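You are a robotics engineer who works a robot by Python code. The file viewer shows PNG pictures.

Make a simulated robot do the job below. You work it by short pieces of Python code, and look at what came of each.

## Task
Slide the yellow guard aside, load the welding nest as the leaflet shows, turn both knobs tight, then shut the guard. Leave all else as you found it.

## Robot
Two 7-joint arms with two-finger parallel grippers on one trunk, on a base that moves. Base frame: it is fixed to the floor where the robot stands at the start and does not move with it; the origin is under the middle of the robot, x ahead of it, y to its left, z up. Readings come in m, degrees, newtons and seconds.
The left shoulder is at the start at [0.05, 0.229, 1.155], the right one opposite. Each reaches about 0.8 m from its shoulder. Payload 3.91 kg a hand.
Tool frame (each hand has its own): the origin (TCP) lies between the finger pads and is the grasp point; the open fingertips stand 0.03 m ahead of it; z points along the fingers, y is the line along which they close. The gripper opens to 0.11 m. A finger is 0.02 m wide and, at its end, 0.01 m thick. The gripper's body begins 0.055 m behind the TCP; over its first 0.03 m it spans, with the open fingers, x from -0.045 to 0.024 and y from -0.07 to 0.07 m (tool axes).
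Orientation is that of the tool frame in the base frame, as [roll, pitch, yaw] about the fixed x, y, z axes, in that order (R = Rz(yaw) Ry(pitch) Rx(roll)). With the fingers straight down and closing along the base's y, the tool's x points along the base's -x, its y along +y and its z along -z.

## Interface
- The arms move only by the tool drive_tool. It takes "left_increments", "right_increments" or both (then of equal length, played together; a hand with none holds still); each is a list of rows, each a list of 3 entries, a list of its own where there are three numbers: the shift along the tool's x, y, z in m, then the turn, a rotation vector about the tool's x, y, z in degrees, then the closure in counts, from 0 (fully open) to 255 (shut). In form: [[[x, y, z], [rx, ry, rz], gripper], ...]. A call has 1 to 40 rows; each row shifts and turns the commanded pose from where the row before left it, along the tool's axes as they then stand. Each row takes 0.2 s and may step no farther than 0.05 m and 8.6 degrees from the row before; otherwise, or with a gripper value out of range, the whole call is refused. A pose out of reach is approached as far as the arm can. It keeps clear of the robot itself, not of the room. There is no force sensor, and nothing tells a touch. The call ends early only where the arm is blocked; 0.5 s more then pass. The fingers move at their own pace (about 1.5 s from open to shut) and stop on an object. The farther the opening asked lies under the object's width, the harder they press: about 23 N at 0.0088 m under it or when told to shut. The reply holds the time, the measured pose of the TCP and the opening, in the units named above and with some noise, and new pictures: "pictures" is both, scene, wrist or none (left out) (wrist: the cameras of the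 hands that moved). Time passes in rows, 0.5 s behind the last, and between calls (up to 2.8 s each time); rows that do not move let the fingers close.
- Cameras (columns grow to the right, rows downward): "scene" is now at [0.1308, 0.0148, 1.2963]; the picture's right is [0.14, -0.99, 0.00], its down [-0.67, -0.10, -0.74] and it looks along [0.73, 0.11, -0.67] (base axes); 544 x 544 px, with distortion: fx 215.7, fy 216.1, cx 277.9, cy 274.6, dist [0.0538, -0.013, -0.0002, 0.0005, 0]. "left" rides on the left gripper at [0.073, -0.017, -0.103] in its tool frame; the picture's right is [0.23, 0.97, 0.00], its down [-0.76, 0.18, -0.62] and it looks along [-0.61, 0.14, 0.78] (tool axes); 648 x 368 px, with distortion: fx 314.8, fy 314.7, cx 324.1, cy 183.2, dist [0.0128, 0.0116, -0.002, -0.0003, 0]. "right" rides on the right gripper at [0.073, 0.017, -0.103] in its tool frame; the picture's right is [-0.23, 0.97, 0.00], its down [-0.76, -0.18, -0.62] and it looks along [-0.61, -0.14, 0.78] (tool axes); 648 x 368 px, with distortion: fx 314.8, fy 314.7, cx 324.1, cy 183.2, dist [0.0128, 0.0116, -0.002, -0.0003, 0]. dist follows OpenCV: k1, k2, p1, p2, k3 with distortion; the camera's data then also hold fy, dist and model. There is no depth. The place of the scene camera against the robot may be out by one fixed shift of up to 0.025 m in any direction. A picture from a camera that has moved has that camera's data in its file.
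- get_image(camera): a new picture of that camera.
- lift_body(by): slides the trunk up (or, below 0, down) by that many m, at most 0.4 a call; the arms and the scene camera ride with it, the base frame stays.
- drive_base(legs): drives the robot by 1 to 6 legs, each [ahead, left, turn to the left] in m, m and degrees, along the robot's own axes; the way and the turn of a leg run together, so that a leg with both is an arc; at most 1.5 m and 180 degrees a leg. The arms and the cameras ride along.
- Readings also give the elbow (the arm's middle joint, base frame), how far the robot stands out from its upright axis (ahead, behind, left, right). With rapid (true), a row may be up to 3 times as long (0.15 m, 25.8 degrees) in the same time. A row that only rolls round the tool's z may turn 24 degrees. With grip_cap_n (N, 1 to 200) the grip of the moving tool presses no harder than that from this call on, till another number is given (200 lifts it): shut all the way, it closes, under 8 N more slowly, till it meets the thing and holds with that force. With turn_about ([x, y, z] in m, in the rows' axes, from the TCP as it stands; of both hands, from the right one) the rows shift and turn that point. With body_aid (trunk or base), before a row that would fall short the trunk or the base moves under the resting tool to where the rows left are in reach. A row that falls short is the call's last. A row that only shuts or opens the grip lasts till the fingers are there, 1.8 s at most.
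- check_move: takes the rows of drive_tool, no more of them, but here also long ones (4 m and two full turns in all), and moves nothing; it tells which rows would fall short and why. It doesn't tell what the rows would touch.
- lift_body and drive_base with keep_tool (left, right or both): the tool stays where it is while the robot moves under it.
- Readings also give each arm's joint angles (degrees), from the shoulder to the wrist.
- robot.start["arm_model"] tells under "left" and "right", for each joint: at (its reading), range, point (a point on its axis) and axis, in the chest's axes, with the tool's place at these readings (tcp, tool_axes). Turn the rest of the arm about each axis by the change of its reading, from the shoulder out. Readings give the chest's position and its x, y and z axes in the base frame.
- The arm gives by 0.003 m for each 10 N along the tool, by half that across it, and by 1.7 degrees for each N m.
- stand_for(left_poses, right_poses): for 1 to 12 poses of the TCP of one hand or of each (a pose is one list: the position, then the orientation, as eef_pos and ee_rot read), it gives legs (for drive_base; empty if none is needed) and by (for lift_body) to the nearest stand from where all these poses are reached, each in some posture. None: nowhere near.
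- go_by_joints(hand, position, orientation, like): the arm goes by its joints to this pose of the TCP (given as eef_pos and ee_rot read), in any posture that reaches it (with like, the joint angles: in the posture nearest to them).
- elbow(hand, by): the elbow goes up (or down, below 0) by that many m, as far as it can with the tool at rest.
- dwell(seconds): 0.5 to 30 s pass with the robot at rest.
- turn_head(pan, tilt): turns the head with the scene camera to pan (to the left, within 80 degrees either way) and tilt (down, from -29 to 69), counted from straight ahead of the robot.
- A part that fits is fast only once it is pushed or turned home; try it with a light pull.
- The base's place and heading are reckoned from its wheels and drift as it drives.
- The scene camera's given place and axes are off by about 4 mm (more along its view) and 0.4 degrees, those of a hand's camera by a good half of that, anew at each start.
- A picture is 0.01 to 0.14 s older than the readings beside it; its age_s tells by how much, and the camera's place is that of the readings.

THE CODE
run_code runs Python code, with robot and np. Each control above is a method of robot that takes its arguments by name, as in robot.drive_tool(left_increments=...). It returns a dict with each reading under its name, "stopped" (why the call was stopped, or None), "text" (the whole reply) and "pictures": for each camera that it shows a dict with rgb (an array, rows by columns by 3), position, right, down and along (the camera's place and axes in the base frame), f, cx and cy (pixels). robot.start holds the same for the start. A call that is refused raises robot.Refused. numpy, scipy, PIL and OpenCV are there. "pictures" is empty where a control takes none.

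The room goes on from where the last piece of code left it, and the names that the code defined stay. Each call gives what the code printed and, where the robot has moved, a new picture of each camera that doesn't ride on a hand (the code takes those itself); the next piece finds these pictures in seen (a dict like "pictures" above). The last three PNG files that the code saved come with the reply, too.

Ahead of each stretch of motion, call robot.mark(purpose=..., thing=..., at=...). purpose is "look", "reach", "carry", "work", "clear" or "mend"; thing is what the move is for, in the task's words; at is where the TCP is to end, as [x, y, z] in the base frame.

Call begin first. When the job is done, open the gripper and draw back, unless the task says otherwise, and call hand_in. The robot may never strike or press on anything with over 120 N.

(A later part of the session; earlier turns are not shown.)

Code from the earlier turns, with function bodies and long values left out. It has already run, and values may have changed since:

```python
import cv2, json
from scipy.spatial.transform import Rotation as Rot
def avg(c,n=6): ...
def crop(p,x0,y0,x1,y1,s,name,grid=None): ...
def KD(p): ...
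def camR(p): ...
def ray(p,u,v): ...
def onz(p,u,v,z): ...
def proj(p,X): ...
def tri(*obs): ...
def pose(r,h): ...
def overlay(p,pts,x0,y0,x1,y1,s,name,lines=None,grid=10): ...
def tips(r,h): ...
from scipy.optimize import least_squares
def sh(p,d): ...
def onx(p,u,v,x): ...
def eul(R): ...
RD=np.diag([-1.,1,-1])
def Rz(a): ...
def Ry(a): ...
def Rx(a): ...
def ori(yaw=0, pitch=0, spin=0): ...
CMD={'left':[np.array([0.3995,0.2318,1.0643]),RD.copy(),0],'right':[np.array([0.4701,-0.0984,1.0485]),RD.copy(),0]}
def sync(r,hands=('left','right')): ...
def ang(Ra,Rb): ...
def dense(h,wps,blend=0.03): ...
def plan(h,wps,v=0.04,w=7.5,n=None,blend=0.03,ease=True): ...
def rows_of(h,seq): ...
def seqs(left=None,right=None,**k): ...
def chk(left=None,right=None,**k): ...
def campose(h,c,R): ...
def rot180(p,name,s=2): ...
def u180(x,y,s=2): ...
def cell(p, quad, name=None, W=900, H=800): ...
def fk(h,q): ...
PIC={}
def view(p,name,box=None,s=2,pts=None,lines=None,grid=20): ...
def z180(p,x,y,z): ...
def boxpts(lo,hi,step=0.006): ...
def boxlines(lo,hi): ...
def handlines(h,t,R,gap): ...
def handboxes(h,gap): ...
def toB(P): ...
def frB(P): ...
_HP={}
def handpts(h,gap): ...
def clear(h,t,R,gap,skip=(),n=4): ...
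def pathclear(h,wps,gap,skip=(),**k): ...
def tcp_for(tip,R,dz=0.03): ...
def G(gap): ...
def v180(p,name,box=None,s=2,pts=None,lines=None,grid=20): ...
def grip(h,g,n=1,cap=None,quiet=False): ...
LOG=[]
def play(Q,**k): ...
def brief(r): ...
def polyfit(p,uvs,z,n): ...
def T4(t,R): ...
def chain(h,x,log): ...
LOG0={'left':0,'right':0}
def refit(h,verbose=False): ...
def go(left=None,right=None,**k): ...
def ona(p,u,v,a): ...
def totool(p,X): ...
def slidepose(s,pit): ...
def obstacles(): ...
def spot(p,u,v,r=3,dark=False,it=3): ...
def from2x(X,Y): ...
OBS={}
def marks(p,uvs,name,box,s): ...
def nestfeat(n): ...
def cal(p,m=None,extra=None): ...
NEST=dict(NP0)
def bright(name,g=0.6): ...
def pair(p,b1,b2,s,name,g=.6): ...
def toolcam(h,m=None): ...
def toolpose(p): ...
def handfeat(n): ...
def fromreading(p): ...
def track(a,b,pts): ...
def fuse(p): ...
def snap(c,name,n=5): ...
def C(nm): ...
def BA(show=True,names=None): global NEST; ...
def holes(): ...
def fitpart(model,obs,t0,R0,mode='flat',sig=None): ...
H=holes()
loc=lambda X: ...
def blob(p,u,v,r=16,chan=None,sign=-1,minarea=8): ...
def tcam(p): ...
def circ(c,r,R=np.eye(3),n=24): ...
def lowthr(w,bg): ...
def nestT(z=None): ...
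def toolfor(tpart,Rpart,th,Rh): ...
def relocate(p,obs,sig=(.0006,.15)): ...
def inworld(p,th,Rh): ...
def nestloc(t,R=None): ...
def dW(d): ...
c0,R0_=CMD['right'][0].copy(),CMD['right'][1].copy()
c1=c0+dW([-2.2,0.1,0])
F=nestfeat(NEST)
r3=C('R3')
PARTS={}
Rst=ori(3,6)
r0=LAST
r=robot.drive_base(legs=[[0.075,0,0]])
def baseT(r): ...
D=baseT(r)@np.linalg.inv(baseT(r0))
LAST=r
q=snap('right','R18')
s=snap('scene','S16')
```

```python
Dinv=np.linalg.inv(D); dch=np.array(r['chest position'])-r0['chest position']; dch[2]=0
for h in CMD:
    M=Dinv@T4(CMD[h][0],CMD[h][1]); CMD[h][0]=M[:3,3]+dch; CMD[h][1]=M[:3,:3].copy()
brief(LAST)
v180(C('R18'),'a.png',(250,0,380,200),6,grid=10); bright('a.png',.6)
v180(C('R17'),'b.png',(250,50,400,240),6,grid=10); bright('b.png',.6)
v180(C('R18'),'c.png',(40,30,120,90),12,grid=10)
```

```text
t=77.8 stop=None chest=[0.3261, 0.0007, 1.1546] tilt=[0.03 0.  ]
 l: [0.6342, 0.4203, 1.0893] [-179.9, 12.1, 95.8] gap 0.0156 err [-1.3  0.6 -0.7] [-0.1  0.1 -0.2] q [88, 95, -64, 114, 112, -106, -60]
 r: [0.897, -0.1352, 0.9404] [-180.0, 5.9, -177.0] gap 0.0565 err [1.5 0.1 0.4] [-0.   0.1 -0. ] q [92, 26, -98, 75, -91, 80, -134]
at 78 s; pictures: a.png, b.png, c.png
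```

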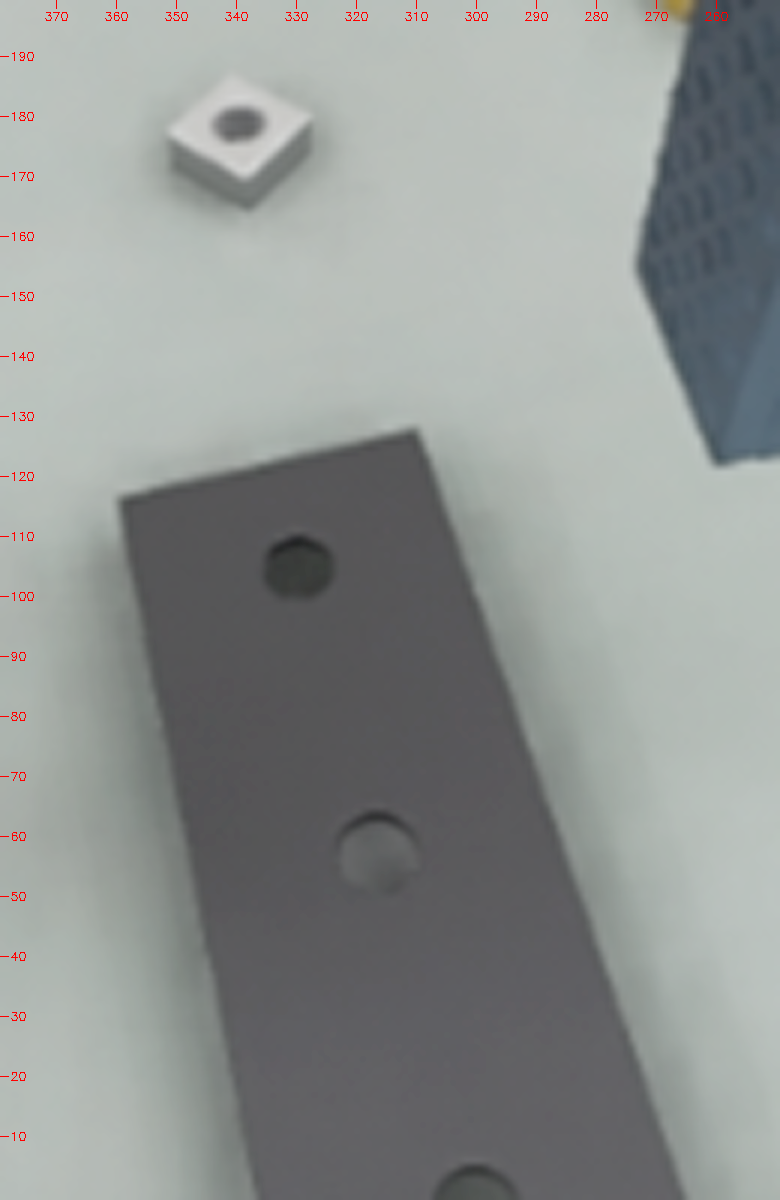

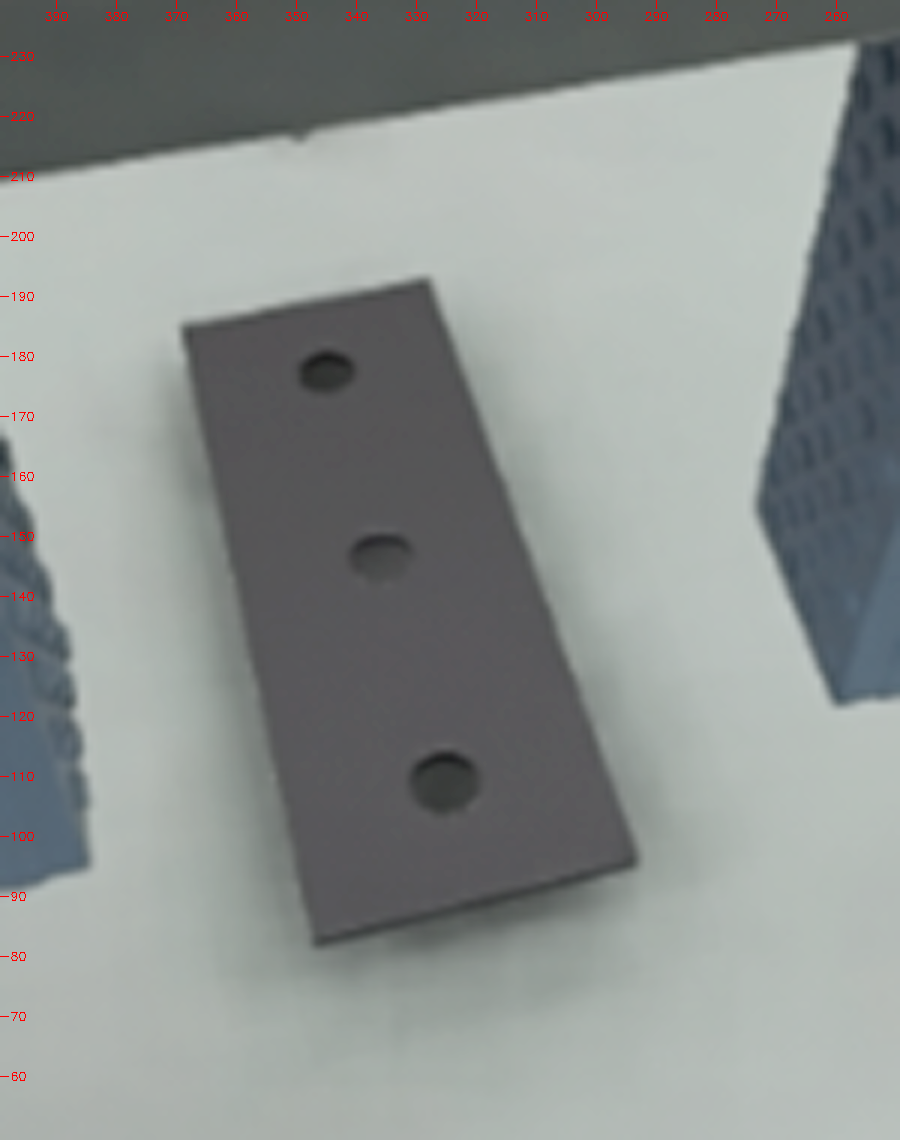

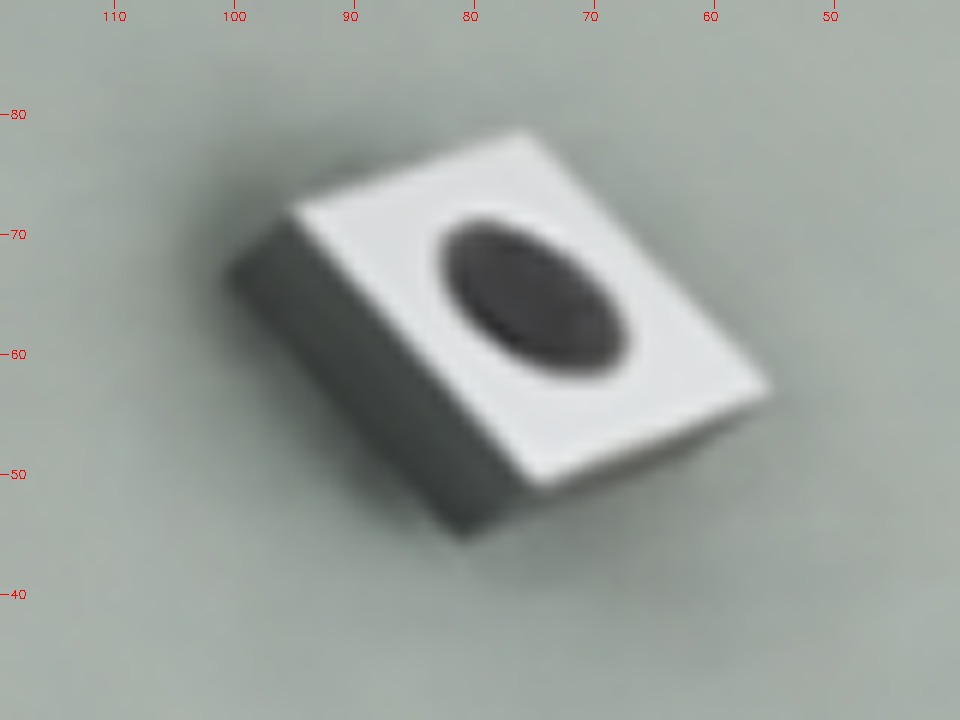

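```python
r17,r18=C('R17'),C('R18')
print([onz(r17,*uv,.8215).round(4) for uv in[(369,185),(328,193),(293.3,96.8),(346.7,83)]])
MS=dict(B=np.array([.036,0,0]),C=np.zeros(3),F=np.array([-.036,0,0]),BL=np.array([.05,.0175,0]),BR=np.array([.05,-.0175,0]),FL=np.array([-.05,.0175,0]),FR=np.array([-.05,-.0175,0]))
a=dict(B=(345,177.4),C=(336,146.3),F=(325.3,109)); b=dict(B=(329.6,104.7),C=(316.5,57))
t,R=fitpart(MS,[(r17,a),(r18,b)],np.array([.905,-.14,.8215]),Rz(3))
print([((onz(r17,*uv,t[2])-t)@R).round(4) for uv in[(369,185),(328,193),(293.3,96.8),(346.7,83)]],[((onz(r18,*uv,t[2])-t)@R).round(4) for uv in[(359.5,116.4),(310,128)]])
print('sqA',polyfit(r18,[(340.5,187.3),(327.2,179.7),(338.3,169.2),(351.7,177.3)],.8255,4),onz(r18,338.3,169.2,.8255),onz(r18,338.1,164.3,.8185))
print('sqB',polyfit(r18,[(75.8,79),(54.8,57),(74.6,48.6),(95.4,72.2)],.8255,4))
print('sqB tri',tri((r18,75,64.5),(C('S16'),418.7,303.7)))
```

```text
[array([ 0.9567, -0.1142,  0.8215]), array([ 0.9598, -0.1546,  0.8215]), array([ 0.8527, -0.1629,  0.8215]), array([ 0.8492, -0.1223,  0.8215])]
fit [ 0.8999 -0.1383  0.8279] [0.0, 0.0, 4.05] rms px 0.45 max 0.70
[array([0.0518, 0.0202, 0.    ]), array([ 0.0521, -0.0191,  0.    ]), array([-0.0522, -0.0198,  0.    ]), array([-0.0528,  0.0197,  0.    ])] [array([0.0522, 0.0196, 0.    ]), array([ 0.0526, -0.0199,  0.    ])]
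sqA (array([ 1.0148, -0.1396,  0.8255]), 41.7, np.float64(0.0162)) [ 1.00319338 -0.13892679  0.8255    ] [ 1.00349651 -0.13876396  0.8185    ]
sqB (array([ 0.8779, -0.2968,  0.8255]), 8.2, np.float64(0.016))
sqB tri (array([ 0.8771, -0.2948,  0.8271]), [0.0007, 0.0007])
at 78 s; pictures: none, as the robot has not moved
```

```python
v180(C('L13'),'a.png',(270,185,430,250),8,grid=10); bright('a.png',.5)
v180(C('L14'),'b.png',(270,200,400,250),10,grid=10); bright('b.png',.5)
pair(C('L9'),(280,205,370,245),(280,205,290,245),12,'c.png',.5)
```

```text
at 78 s; pictures: a.png, b.png, c.png
```

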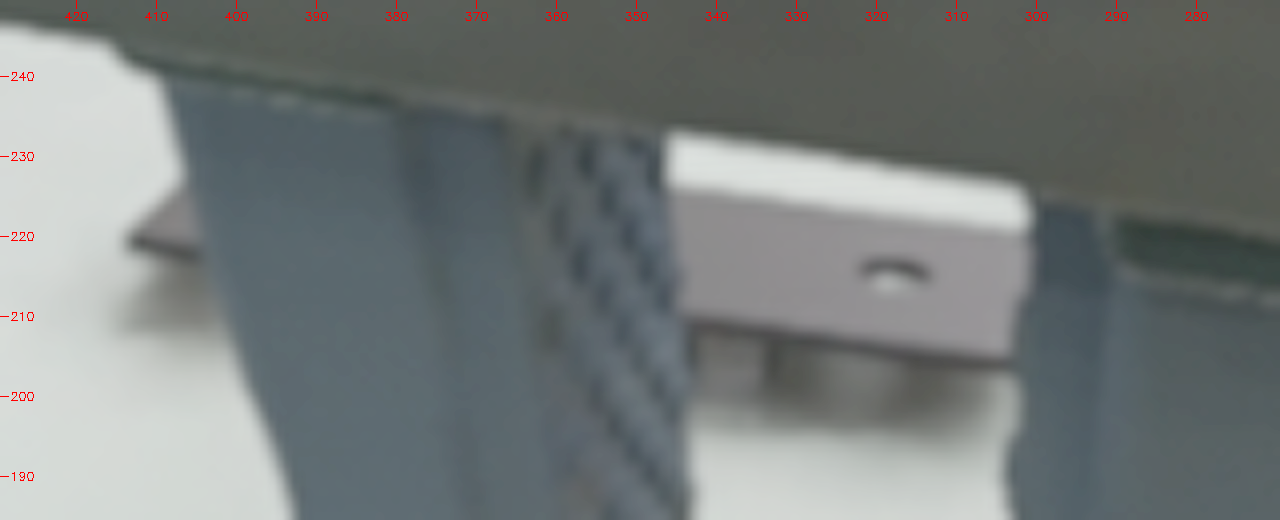

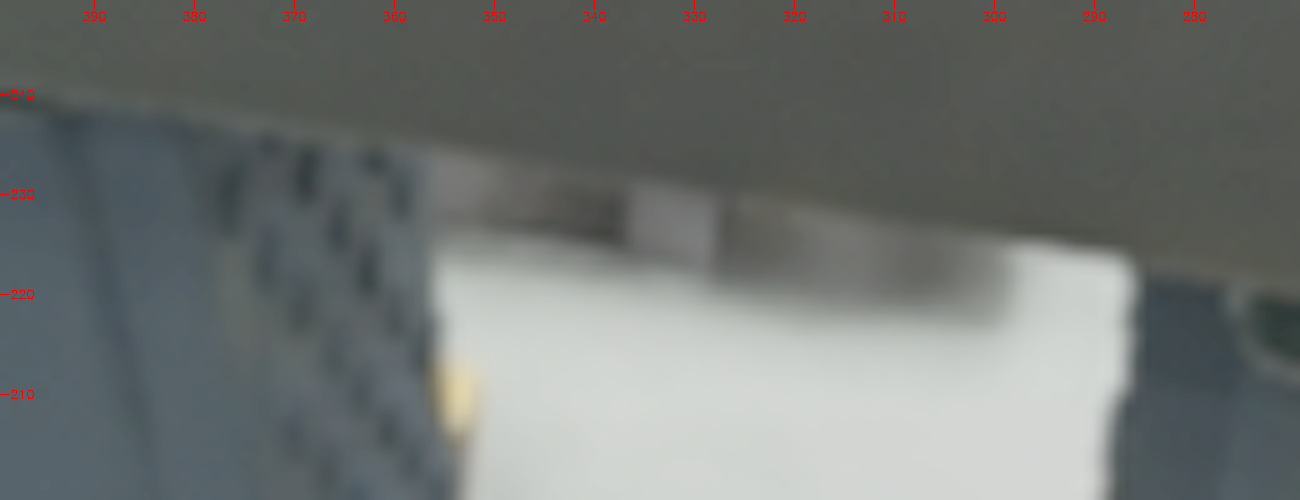

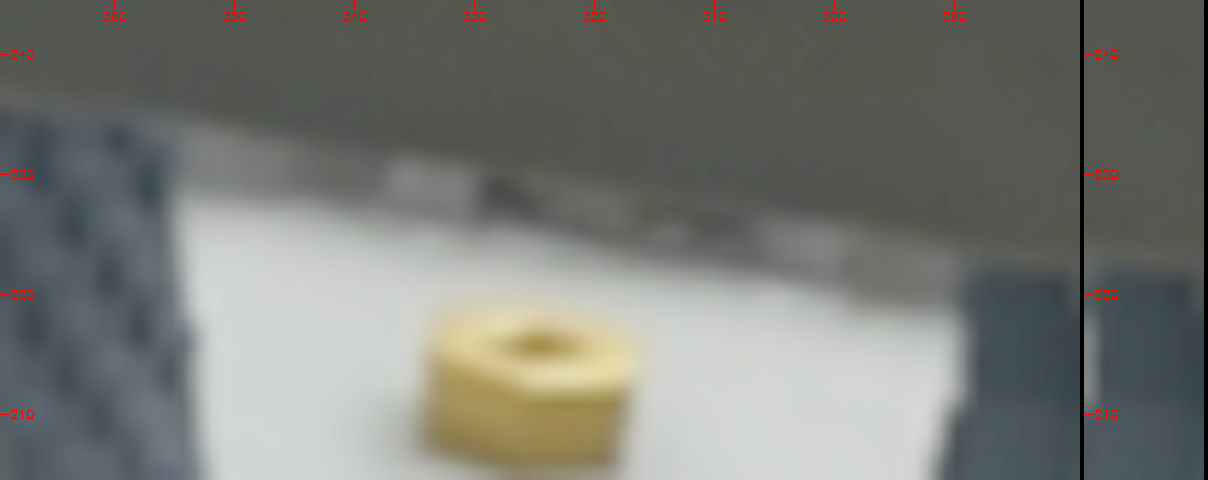

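```python
tc=tcam(PIC['R18'])
def ontx(p,u,v,x): o,d=ray(p,u,v); return (o+d*(x-o[0])/d[0]).round(4)
print('finger profile',[ontx(tc,*uv,.0095) for uv in[(384,94.5),(412,98),(419,119),(434,119),(446,146),(476,192)]],LAST['right_finger_gap']/2)
MS.update(BL=np.array([.052,.02,0]),BR=np.array([.052,-.02,0]),FL=np.array([-.052,.02,0]),FR=np.array([-.052,-.02,0]))
ts_,Rs_=fitpart(MS,[(r18,dict(b,BL=(359.5,116.4),BR=(310,128)))],np.array([.9,-.138,.8275]),Rz(4),'xy')
Rg=ori(eul(Rs_)[2],0); tg=tcp_for(np.r_[ts_[:2],.8242],Rg)
go(right=[(tg+[0,0,.025],Rg),(tg,Rg)],v=.025)
q=snap('right','R19'); v180(q,'a.png',pts=[Rs_@m+ts_ for m in MS.values()]); bright('a.png',.7)
```

```text
finger profile [array([0.0095, 0.0287, 0.0306]), array([0.0095, 0.0389, 0.0215]), array([0.0095, 0.0376, 0.0034]), array([0.0095, 0.0424, 0.0012]), array([ 0.0095,  0.0414, -0.0169]), array([ 0.0095,  0.0422, -0.0398])] 0.02825
fit [ 0.9005 -0.1387  0.8275] [0.0, 0.0, 4.41] rms px 0.29 max 0.56
t=79.3 stop=None chest=[0.3261, 0.0007, 1.1547] tilt=[0.   0.01]
 l: [0.6342, 0.4203, 1.0895] [-179.9, 12.1, 95.8] gap 0.0156 err [-1.3  0.6 -0.5] [-0.1  0.1 -0.2] q [88, 95, -64, 114, 112, -106, -60]
 r: [0.8981, -0.1381, 0.8544] [-179.8, -0.1, -175.5] gap 0.0565 err [-2.4  0.6  0.2] [-0.2  0.1  0.1] q [83, 21, -100, 63, -90, 76, -142]
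at 79 s; pictures: scene, a.png
```

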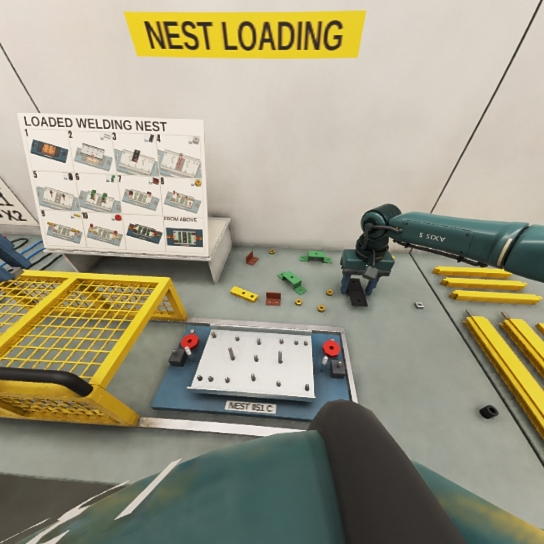

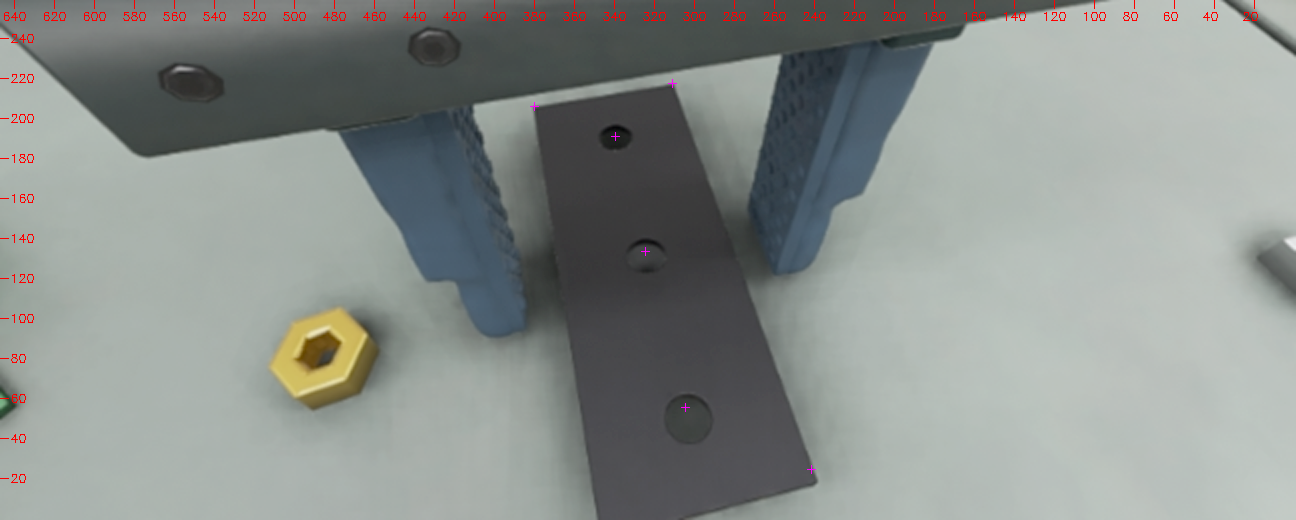

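```python
_hb2=handboxes
def handboxes(h,gap):
    B=_hb2(h,gap); g=gap/2; I=np.eye(3); o=np.zeros(3)
    for s in(1,-1):
        B[f'tip{s}']=([-.01,min(s*g,s*(g+.01)),.003],[.01,max(s*g,s*(g+.01)),.03],I,o)
        B[f'fin{s}']=([-.011,min(s*g,s*(g+.0145)),-.055],[.011,max(s*g,s*(g+.0145)),.003],I,o)
    return B
_HP.clear()
grip('right',255,cap=200)
q=snap('right','R20')
v180(q,'a.png',(220,0,400,230),5,grid=10); bright('a.png',.55)
```

```text
t=80.3 stop=None chest=[0.326, 0.0007, 1.1546] tilt=[0. 0.]
 l: [0.6342, 0.4203, 1.0895] [-179.9, 12.1, 95.8] gap 0.0156 err [-1.3  0.6 -0.5] [-0.1  0.1 -0.2] q [88, 95, -64, 114, 112, -106, -60]
 r: [0.898, -0.1381, 0.8544] [-179.8, -0.1, -175.5] gap 0.0392 err [-2.5  0.6  0.2] [-0.2  0.1  0.1] q [83, 21, -100, 63, -90, 76, -142]
at 80 s; pictures: scene, a.png
```

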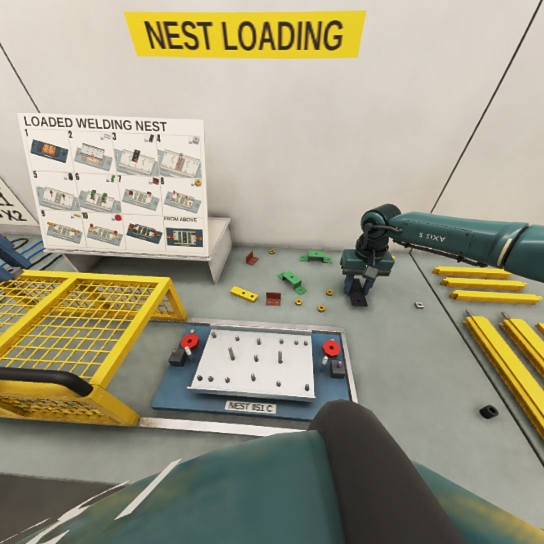

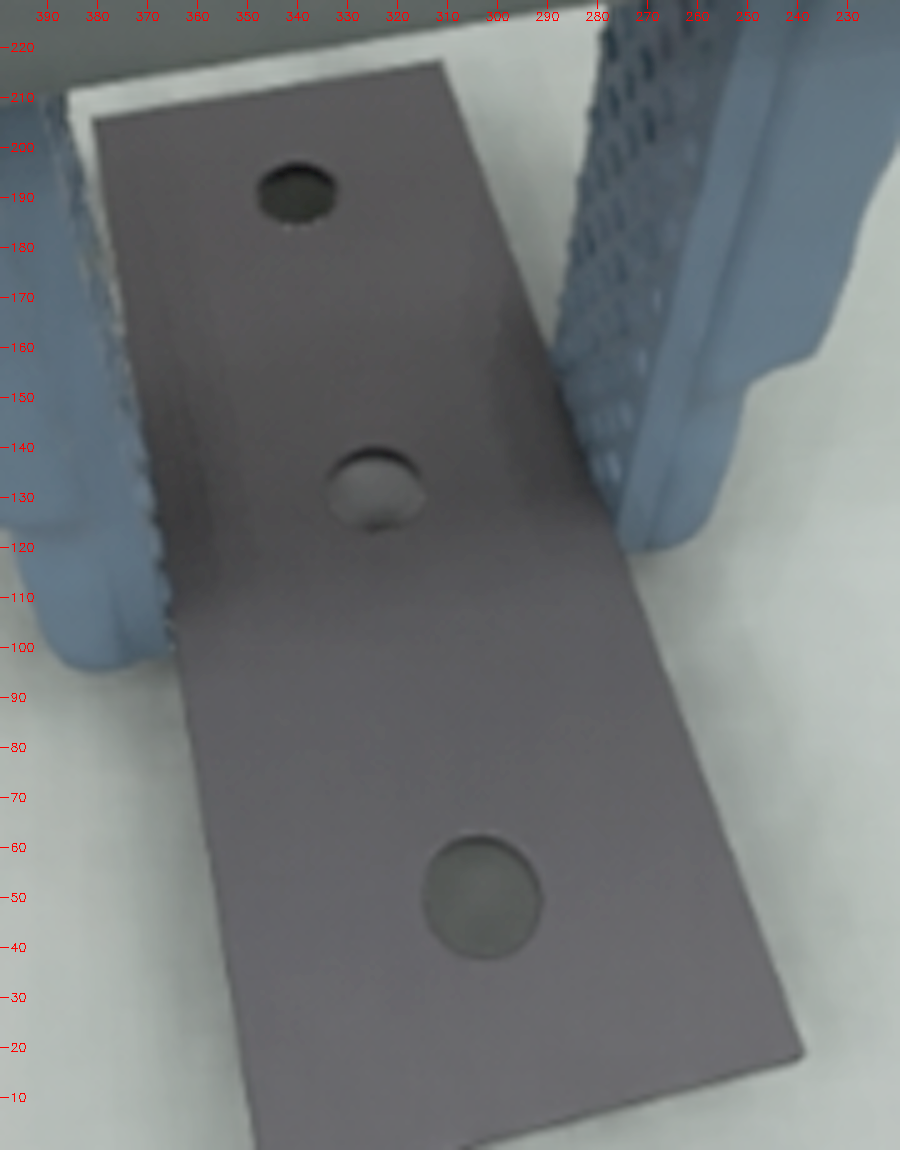

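```python
from scipy.ndimage import map_coordinates, gaussian_filter
def edges_at(p,uv,nr,k,pol=0):
    im=p.get('_sm')
    if im is None: im=p['_sm']=gaussian_filter(np.sqrt(p['rgb'].astype(float))*16,(.5,.5,0))
    s=np.arange(-k-1,k+1.01,.25); U=uv[:,None,:]+s[None,:,None]*nr[:,None,:]
    V=np.stack([map_coordinates(im[...,c],[U[...,1],U[...,0]],order=1,mode='nearest') for c in range(3)],-1)
    g=V[:,4:]-V[:,:-4]; ss=s[2:-2]
    m=np.linalg.norm(g,axis=2) if pol==0 else np.clip(pol*g.sum(2)/1.73,0,None)
    m=m*np.exp(-(ss/(1.3*k))**2)
    i=m.argmax(1); w=np.clip(m-.7*m.max(1,keepdims=True),0,None)*(np.abs(ss[None]-ss[i][:,None])<1.3)
    d=(w*ss).sum(1)/(w.sum(1)+1e-9); H_,W_=im.shape[:2]
    ok=(m.max(1)>4)&(uv[:,0]>2)&(uv[:,1]>2)&(uv[:,0]<W_-3)&(uv[:,1]<H_-3)
    return d,ok,m.max(1)
def handmask(p,gap):
    m=np.zeros(p['rgb'].shape[:2],np.uint8)
    if p['cam']=='scene': return m
    tc=toolcam(p['cam']); g=gap/2
    bx=[([-.024,-.056,-.085],[.0245,.056,-.0565])]
    for s in(1,-1): bx+=[([-.0102,min(s*g,s*(g+.0105)),.0],[.0102,max(s*g,s*(g+.0105)),.0305]),([-.0105,min(s*g,s*(g+.015)),-.056],[.0105,max(s*g,s*(g+.015)),.003])]
    for lo,hi in bx: cv2.fillConvexPoly(m,cv2.convexHull(np.round(proj(tc,np.vstack(boxlines(lo,hi)))).astype(np.int32)),1)
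    m[262:]=1
    return cv2.dilate(m,np.ones((3,3),np.uint8))
def seg(a,b,n=12,m=.08): a,b=np.array(a,float),np.array(b,float); return a+(b-a)*np.linspace(m,1-m,n)[:,None]
def poly(P,n=12): return [seg(P[i],P[(i+1)%len(P)],n) for i in range(len(P))]
def edgefit(views,curvefn,x0,sig,ks=(5,3,2,1.5),pol=0,name=None,s=5,box=None,quiet=False,usemask=True):
    """views: pictures; curvefn(x,i) -> list of 3D polylines in that picture's frame"""
    x=np.array(x0,float); sig=np.array(sig,float)
    M=[handmask(p,p['r'][p['cam']+'_finger_gap'] if p['cam']!='scene' else 0)*usemask for p in views]
    for k in ks:
        T_=[]
        for i,p in enumerate(views):
            cs=[proj(p,c) for c in curvefn(x,i)]; uv=np.vstack(cs); tg_=np.vstack([np.gradient(c,axis=0) for c in cs])
            nr=np.c_[tg_[:,1],-tg_[:,0]]; nr/=np.linalg.norm(nr,axis=1,keepdims=True)+1e-12
            d,ok,m=edges_at(p,uv,nr,k,pol); iu=np.clip(np.round(uv).astype(int),0,[M[i].shape[1]-1,M[i].shape[0]-1]); ok&=M[i][iu[:,1],iu[:,0]]==0
            T_.append((uv+nr*d[:,None],nr,ok,np.sqrt(np.clip(m/25,0,1))))
        def res(x): return np.concatenate([(((proj(p,np.vstack(curvefn(x,i)))-T_[i][0])*T_[i][1]).sum(1)*T_[i][3])[T_[i][2]]/.6 for i,p in enumerate(views)]+[(x-x0)/sig])
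        f=least_squares(res,x,x_scale=sig,loss='cauchy',f_scale=1.0); x=f.x
    r=f.fun[:-len(x)]*.6
    if not quiet: print('edgefit n=%d med %.2f px, within .6: %.0f%%'%(len(r),np.median(np.abs(r)),100*(np.abs(r)<.6).mean()))
    if name:
        p=views[0]; uv=proj(p,np.vstack(curvefn(x,0))); H_,W_=p['rgb'].shape[:2]
        box=box or (int(max(0,uv[:,0].min()-25)),int(max(0,uv[:,1].min()-25)),int(min(W_,uv[:,0].max()+25)),int(min(H_,uv[:,1].max()+25)))
        s=int(np.clip(min(1300/(box[2]-box[0]),900/(box[3]-box[1])),2,9))
        (v180 if p['cam']!='scene' else view)(p,name,box,s,lines=curvefn(x,0),grid=10); bright(name,.75)
    return x
def partfit(views,curves,t0,R0,mode='xy',sig=None,up=None,**k):
    """mode xy: x y yaw; flat: x y z yaw; full"""
    B=np.eye(3) if up is None else R0
    def P(x):
        if mode=='xy': return t0+B@[x[0],x[1],0],Rot.from_rotvec(B@[0,0,x[2]]).as_matrix()@R0
        if mode=='flat': return t0+B@x[:3],Rot.from_rotvec(B@[0,0,x[3]]).as_matrix()@R0
        return t0+B@x[:3],Rot.from_rotvec(B@x[3:]).as_matrix()@R0
    sig=sig or dict(xy=[.004,.004,.2],flat=[.004,.004,.002,.2],full=[.003,.003,.002,.02,.02,.1])[mode]
    def cf(x,i): t,R=P(x); return [c@R.T+t for c in curves]
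    t,R=P(edgefit(views,cf,np.zeros(len(sig)),sig,**k)); print('part',t.round(4),eul(R)); return t,R
def tcam(p):
    q=toolcam(p['cam']); q['rgb']=p['rgb']; q['r']=p['r']; return q
def intool(p,t,R): tc=toolcam(p['cam']); Rt=camR(p)@camR(tc).T; tt=np.array(p['position'])-Rt@tc['position']; return (t-tt)@Rt,Rt.T@R
th,Rh=intool(C('R20'),ts_,Rs_); qt=tcam(PIC['R20'])
th,Rh=fitpart(MS,[(qt,dict(B=(340,191),C=(324.3,131.5),F=(303,50)))],th,Rh,'full',sig=[.003,.003,.003,.01,.01,.1])
def cf(x,i):
    t=th+x[:3]; R=Rot.from_rotvec(x[3:6]).as_matrix()@Rh; L,W_,r=x[6:]
    return [c@R.T+t for c in [circ([a,0,0],r) for a in(-.036,0,.036)]+poly([(L,W_,0),(L,-W_,0),(-L,-W_,0),(-L,W_,0)])]
x=edgefit([qt],cf,np.r_[np.zeros(6),.052,.02,.0042],[.002]*3+[.02]*3+[.002,.001,.0005],name='a.png'); print(x.round(4))
th=th+x[:3]; Rh=Rot.from_rotvec(x[3:6]).as_matrix()@Rh; print(th,eul(Rh))
CSTRIP=[circ([a,0,0],x[8]) for a in(-.036,0,.036)]+poly([(x[6],x[7],0),(x[6],-x[7],0),(-x[6],-x[7],0),(-x[6],x[7],0)])
```

```text
fit [ 0.0015 -0.0003  0.0233] [-179.91, 0.22, 179.95] rms px 0.05 max 0.07
edgefit n=107 med 0.19 px, within .6: 99%
[ 0.0004  0.0002 -0.001  -0.0003  0.0201  0.0018  0.0519  0.0197  0.0044]
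[ 1.91455403e-03 -4.22304184e-05  2.23076415e-02] [-179.89, -0.93, -179.94]
at 80 s; pictures: a.png
```

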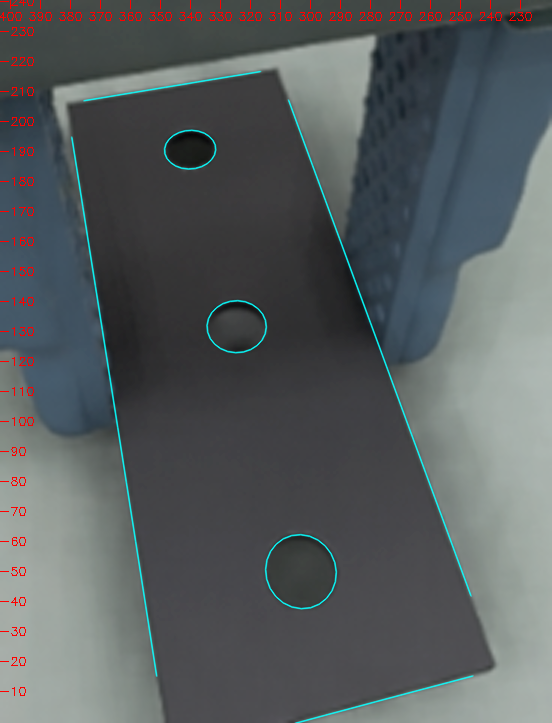

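```python
th=np.array([.0015,-.0002,.0233]); Rh=RD.copy()
def NW(a,b,z): t,R=nestT(z); return t+R@np.array([a,b,0.])
refit('right',True)
tg2,Rg2=toolfor(NW(0,0,.884),nestT()[1],th,Rh); print(tg2,eul(Rg2))
robot.mark(purpose='carry',thing='black strip',at=(tg2-[0,0,.019]).tolist())
go(right=[(tg+[0,0,.07],Rg),([.80,-.06,.965],Rg2),(tg2+[0.01,-.01,.05],Rg2),(tg2+[0,0,.02],Rg2),(tg2,Rg2)],v=.035)
q=snap('right','R21'); F=nestfeat(NEST); v180(q,'a.png',(140,0,500,240),4,pts=[F[k] for k in H])
```

```text
refit right [-2.4   0.63  0.2 ] 0.24
[[ 0.  0. -0. -0.  0. -0.]
 [-0.  0. -0. -0.  0. -0.]]
[0.65189582 0.0889193  0.9073    ] [-180.0, 0.0, -176.17]
t=83.6 stop=None chest=[0.3252, 0.0021, 1.1556] tilt=[0.01 0.  ]
 l: [0.6343, 0.4202, 1.0896] [-179.9, 12.1, 95.7] gap 0.0156 err [-1.2  0.5 -0.4] [-0.1  0.1 -0.3] q [88, 95, -64, 114, 112, -105, -60]
 r: [0.6548, 0.0875, 0.905] [-179.9, 0.2, -175.9] gap 0.0392 err [ 2.9 -1.4 -2.3] [-0.1 -0.2  0.3] q [89, 0, -100, 100, -92, 80, -84]
at 84 s; pictures: scene, a.png
```

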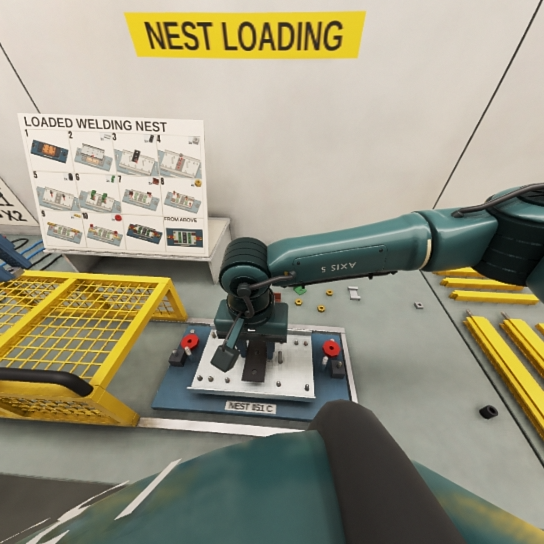

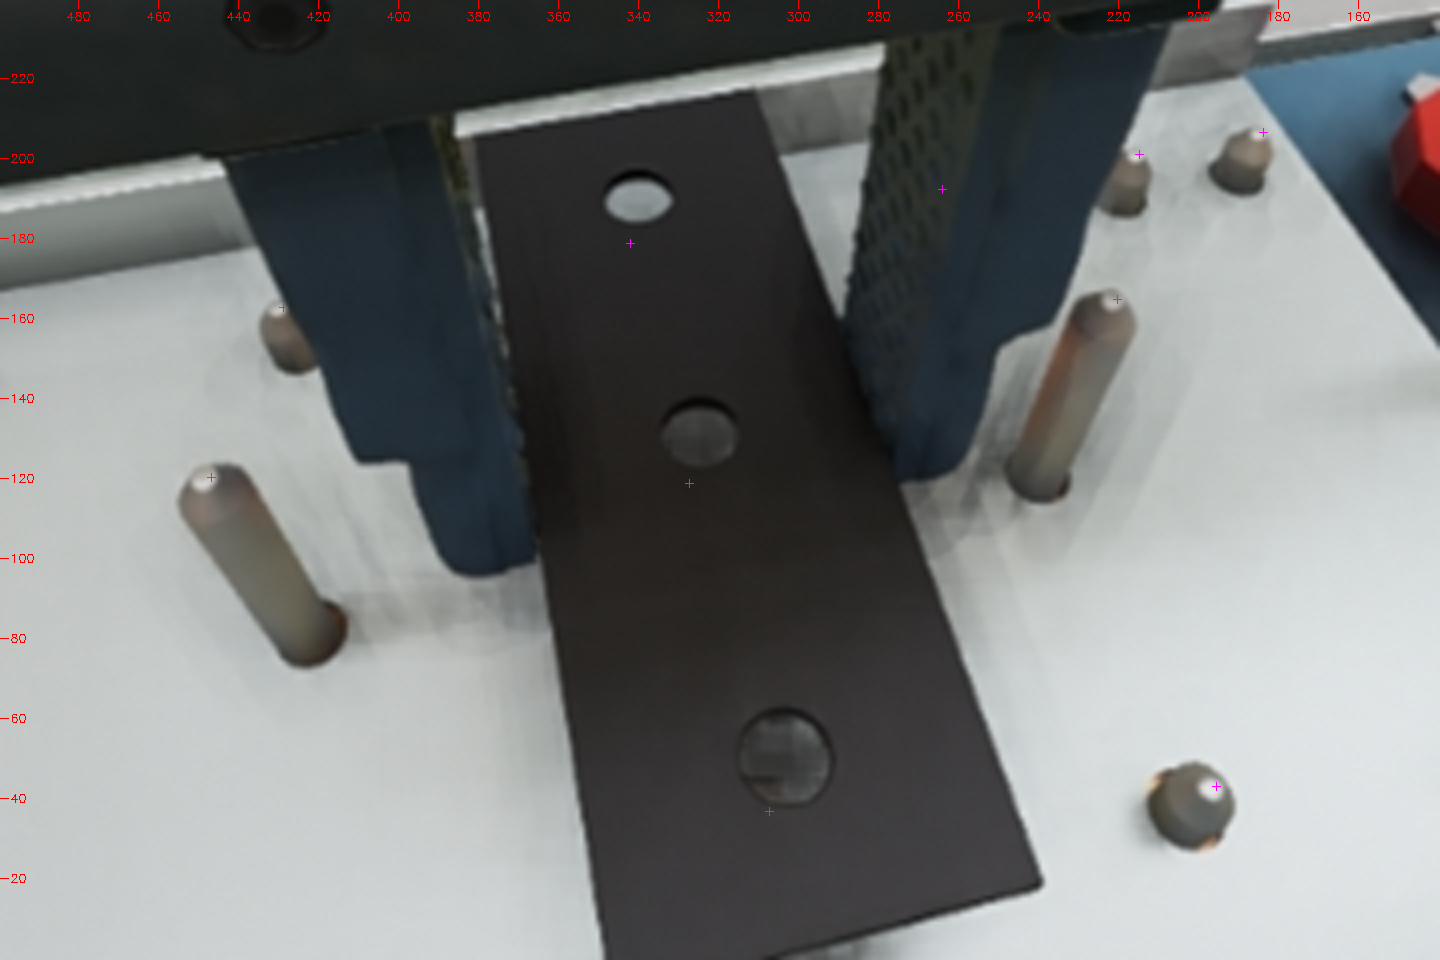

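```python
PG=dict(r=.00325,hc=.004,rt=.0013)
def pinsil(c,campos,zb,r,hc,rt,n=7):
    """outline of a coned pin with tip centre c, seen from campos, down to height zb"""
    c=np.array(c); d=campos[:2]-c[:2]; D=np.linalg.norm(d); e=np.r_[d/D,0]; s=np.array([-e[1],e[0],0]); zs=c[2]-hc
    out=[]
    k=np.arccos(min(1,r/D)); tanel=(campos[2]-zs)/D
    for sg in(1,-1):
        u=e*np.cos(k)+sg*s*np.sin(k)
        if zs-zb>.003: out.append(np.array([np.r_[c[:2],z]+u*r for z in np.linspace(zb+.001,zs,n)]))
    sl=(r-rt)/hc*tanel   # >=1: the shoulder is the outline all round
    if sl>=1: out.append(np.array([np.r_[c[:2],zs]+r*(e*np.cos(a)+s*np.sin(a)) for a in np.linspace(k,2*np.pi-k,11)]))
    else:
        b=np.arccos(-sl)
        for sg in(1,-1):
            P=[np.r_[c[:2],zs]+r*(e*np.cos(a)+sg*s*np.sin(a)) for a in np.linspace(k,b,3)[:2]]; u=e*np.cos(b)+sg*s*np.sin(b)
            P+=[np.r_[c[:2],zs+hc*f]+u*(r+(rt-r)*f) for f in(0,.35,.7)]; out.append(np.array(P))
    return out
def movecam(p,e):
    R=camR(p); q=dict(p); q['position']=np.array(p['position'])+R@e[:3]; q['right'],q['down'],q['along']=(R@Rot.from_rotvec(e[3:]).as_matrix()).T; return q
def pinreloc(p,pins,zb=.857,tips=None,name=None,free=False,box=None,sig=(.0008,.15),extra=None):
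    F=nestfeat(NEST); R=camR(p); o=np.array(p['position']); 
    zbs=pins if isinstance(pins,dict) else {k:zb for k in pins}
    base=[c for k,z in zbs.items() for c in pinsil(F[k],o,z,**PG)]+(extra or [])
    def cf(x,i):
        cs=base if not free else [c for k,z in zbs.items() for c in pinsil(F[k],o,z,*x[6:])]
        Re=Rot.from_rotvec(x[3:6]).as_matrix()
        return [((c-o-R@x[:3])@R@Re)@R.T+o for c in cs]
    x0=np.zeros(6); sg=[sig[0]]*3+[np.radians(sig[1])]*3
    if free: x0=np.r_[x0,list(PG.values())]; sg+=[.0005,.001,.0003]
    x=edgefit([p],cf,x0,sg,ks=(4,2.5,1.5,1.5),name=name,box=box)
    if free: print(x[6:].round(5))
    q=movecam(p,x[:6]); print('cam shift',(R@x[:3]*1000).round(2),np.degrees(x[3:6]).round(2))
    if tips: print('tips',{k:(proj(q,F[k])[0]-v).round(1).tolist() for k,v in tips.items()})
    return q
tips=dict(TL=(448.8,119.3),TR=(221.8,164.3),HRF=(197,42.3),AR2=(185.3,205.8))
q1=pinreloc(C('R21'),['TL','TR','HRF','AR2','HLB','AR1'],tips=tips,name='a.png',free=True)
q2=relocate(C('R21'),tips,sig=(.0008,.15))
for q in(q1,q2): print(nestloc(*inworld(q,th,Rh)))
```

```text
Traceback (most recent call last):
  File "code80", line 37, in <module>
    q1=pinreloc(C('R21'),['TL','TR','HRF','AR2','HLB','AR1'],tips=tips,name='a.png',free=True)
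  File "code80", line 31, in pinreloc
    x=edgefit([p],cf,x0,sg,ks=(4,2.5,1.5,1.5),name=name,box=box)
  File "code78", line 38, in edgefit
    f=least_squares(res,x,x_scale=sig,loss='cauchy',f_scale=1.0); x=f.x
  File "code78", line 37, in res
    def res(x): return np.concatenate([(((proj(p,np.vstack(curvefn(x,i)))-T_[i][0])*T_[i][1]).sum(1)*T_[i][3])[T_[i][2]]/.6 for i,p in enumerate(views)]+[(x-x0)/sig])
                                          ~~~~~~~~~~~~~~~~~~~~~~~~~~~~~~~^~~~~~~~~
ValueError: operands could not be broadcast together with shapes (150,2) (145,2)
at 84 s; pictures: none, as the robot has not moved
```

```python
def pinsil(c,campos,zb,r,hc,rt,n=7):
    c=np.array(c); d=campos[:2]-c[:2]; D=np.linalg.norm(d); e=np.r_[d/D,0]; s=np.array([-e[1],e[0],0]); zs=c[2]-hc
    out=[]; k=np.arccos(min(1,r/D)); tanel=(campos[2]-zs)/D; sl=(r-rt)/hc*tanel; b=np.arccos(-min(sl,1))
    for sg in(1,-1):
        u=e*np.cos(k)+sg*s*np.sin(k)
        if c[2]-zb>.009: out.append(np.array([np.r_[c[:2],z]+u*r for z in np.linspace(zb+.002,zs,n)]))
        P=[np.r_[c[:2],zs]+r*(e*np.cos(a)+sg*s*np.sin(a)) for a in np.linspace(k,b,6)[1:]]; out.append(np.array(P))
    return out
q1=pinreloc(C('R21'),['TL','TR','HRF','AR2','HLB','AR1'],tips=tips,name='a.png',free=True)
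q2=relocate(C('R21'),tips,sig=(.0008,.15))
for q in(q1,q2): print(nestloc(*inworld(q,th,Rh)))
```

```text
edgefit n=115 med 0.13 px, within .6: 91%
[0.00359 0.00406 0.00137]
cam shift [-0.07 -0.54 -0.22] [-0.05 -0.05  0.02]
tips {'TL': [-0.4, 0.7], 'TR': [-0.3, 0.3], 'HRF': [-0.2, 0.5], 'AR2': [-0.5, 0.6]}
reloc [ 0.1 -0.6 -0.1] [-0.08 -0.1   0.03] res [-0.1  0.1  0.  -0.2  0.  -0.  -0.1  0.2]
(array([ 2.96, -2.58, 28.3 ]), array([-0.13, -0.19,  0.18]))
(array([ 3.11, -2.74, 28.46]), array([-0.17, -0.21,  0.13]))
at 84 s; pictures: a.png
```

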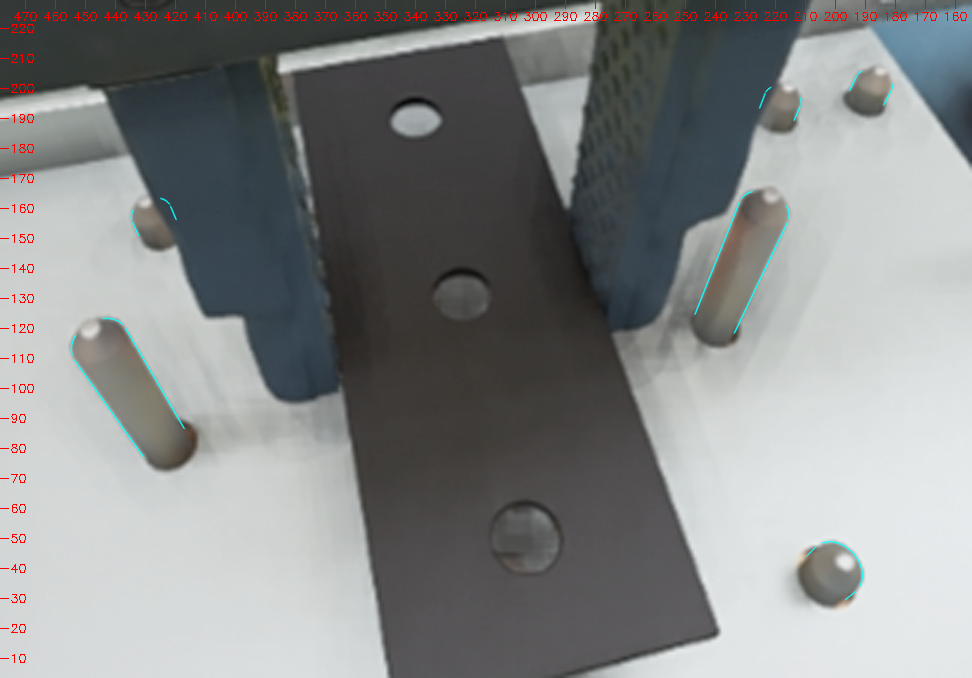

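```python
PG.update(r=.00355,hc=.004,rt=.00137)
def settle(h,off,down,rot=0,first=1.0,v=.007):
    """take out the measured offset (mm, nest frame) and heading, then go straight down by mm"""
    c,R=CMD[h][0].copy(),CMD[h][1].copy(); c1=c-dW([off[0],off[1],0]); R1=Rz(-rot)@R
    n=int(np.ceil((down-first)/1000/v))
    seq=[(c1+[0,0,-first/1000],R1,CMD[h][2])]+[(c1+[0,0,-z/1000],R1,CMD[h][2]) for z in first+(down-first)*(np.arange(1,n+2)/(n+1))**1.15]
    return play({h:seq})
settle('right',(3.0,-2.65),17.8,rot=.15)
q=snap('right','R22'); v180(q,'a.png',(140,0,500,240),4,pts=[F[k] for k in H])
```

```text
t=84.9 stop=None chest=[0.3252, 0.0021, 1.1556] tilt=[0.01 0.  ]
 l: [0.6342, 0.4203, 1.0895] [-179.9, 12.1, 95.8] gap 0.0156 err [-1.3  0.6 -0.5] [-0.1  0.1 -0.2] q [88, 95, -64, 114, 112, -105, -60]
 r: [0.6518, 0.0904, 0.8904] [-179.9, 0.2, -176.4] gap 0.0392 err [ 3.1 -1.   0.9] [-0.1 -0.2 -0.1] q [88, -1, -102, 99, -94, 79, -83]
at 85 s; pictures: scene, a.png
```

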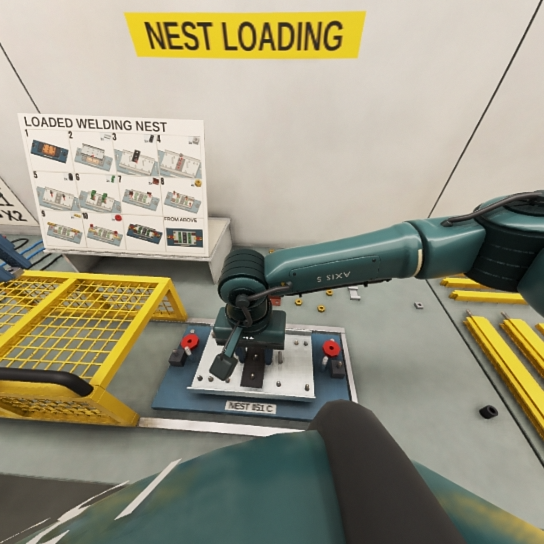

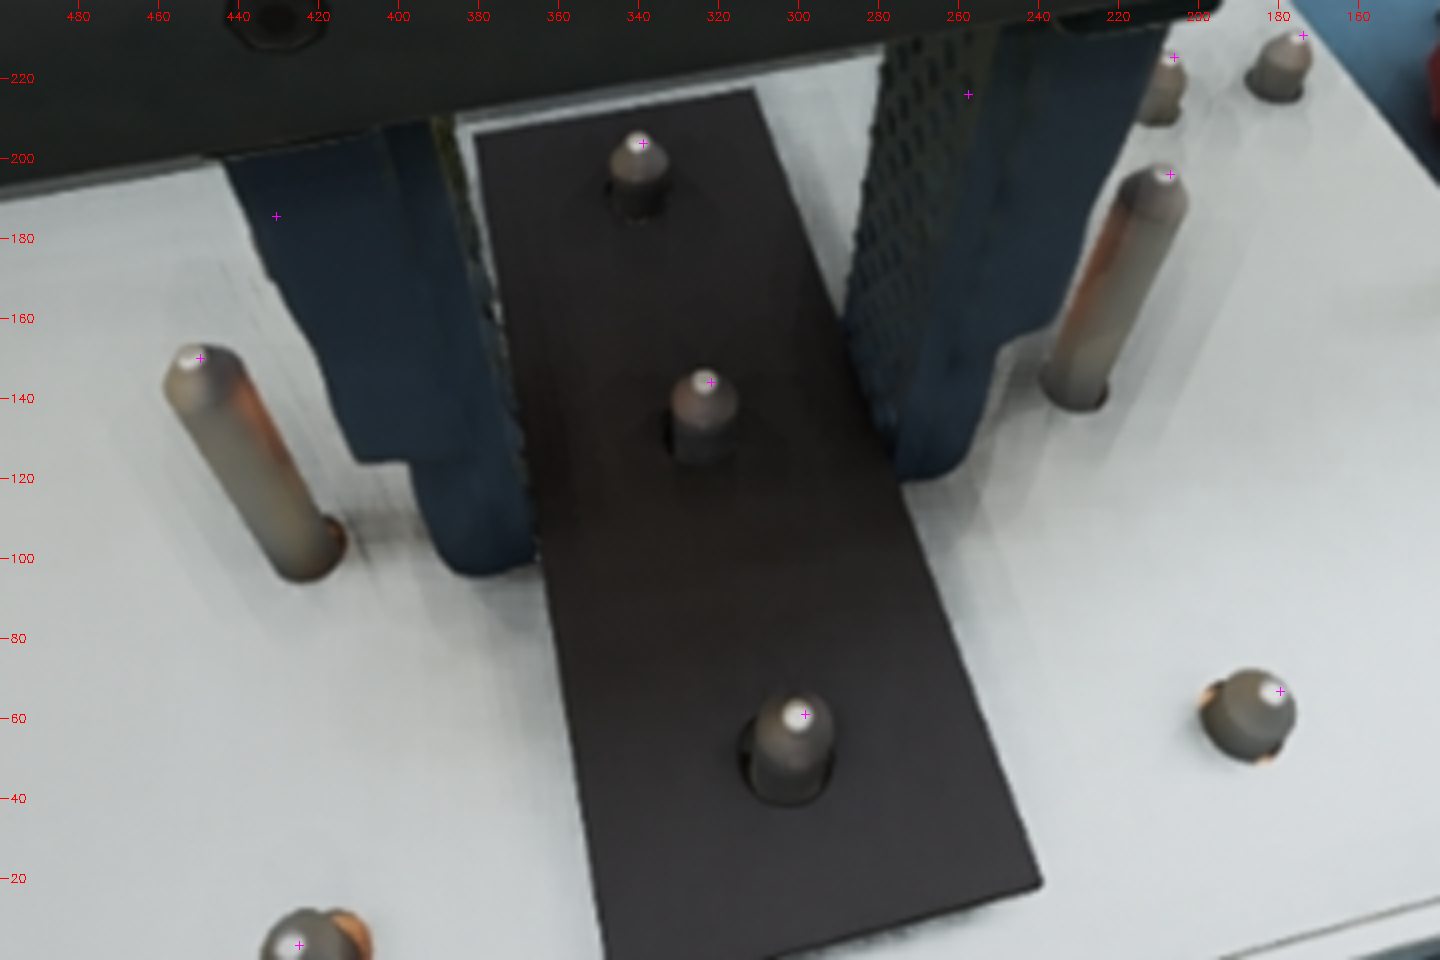

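```python
c,R=CMD['right'][0].copy(),CMD['right'][1].copy()
play({'right':[(c+[0,0,-.0028],R,255)]},quiet=True)
robot.mark(purpose='clear',thing='black strip',at=(c+[0,0,.06]).tolist())
grip('right',G(.046))
q=snap('right','R23'); v180(q,'a.png',(140,0,500,240),4)
PARTS['sqA']=np.array([1.0148,-.1396,.8255]); PARTS['sqB']=np.array([.8779,-.2968,.8255])
for yaw,pit in((41.7,20),(41.7,25),(41.7,30),(35,25),(-48,35)):
    R=ori(yaw,pit); t=tcp_for(PARTS['sqA'],R); print(yaw,pit,end=' ')
    chk(right=[(c+[0,0,.06],None),(t+[-.03,0,.06],R),(t,R)])
```

```text
t=85.9 stop=None chest=[0.3249, 0.0022, 1.1556] tilt=[-0.01  0.  ]
 l: [0.634, 0.4204, 1.0894] [-179.9, 12.1, 95.8] gap 0.0156 err [-1.5  0.7 -0.6] [-0.1  0.1 -0.2] q [88, 95, -64, 114, 112, -105, -60]
 r: [0.6517, 0.0915, 0.8892] [-179.9, 0.2, -176.3] gap 0.0464 err [3.  0.1 2.5] [-0.1 -0.2  0. ] q [88, -1, -102, 99, -94, 79, -83]
41.7 20 15 rows: right hand would fall short: row 12, 13, 14, 15 (row 12: joint 7 at its end (1 is at the shoulder); short by 0.024 m and 3.0 degrees; another posture of the arm reaches the last pose; with body_aid the robot looks for a place from which the rows are in reach)
41.7 25 15 rows: right hand would fall short: row 12, 13, 14, 15 (row 12: joint 7 at its end (1 is at the shoulder); short by 0.018 m and 2.0 degrees; another posture of the arm reaches the last pose; with body_aid the robot looks for a place from which the rows are in reach)
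41.7 30 15 rows: right hand would fall short: row 12, 13, 14, 15 (row 12: joint 7 at its end (1 is at the shoulder); short by 0.012 m and 1.0 degrees; another posture of the arm reaches the last pose; with body_aid the robot looks for a place from which the rows are in reach)
35 25 15 rows: right hand would fall short: row 13, 14, 15 (row 13: joint 7 at its end (1 is at the shoulder); short by 0.021 m and 2.0 degrees; another posture of the arm reaches the last pose; with body_aid the robot looks for a place from which the rows are in reach)
-48 35 15 rows: every row is in reach
at 86 s; pictures: scene, a.png
```

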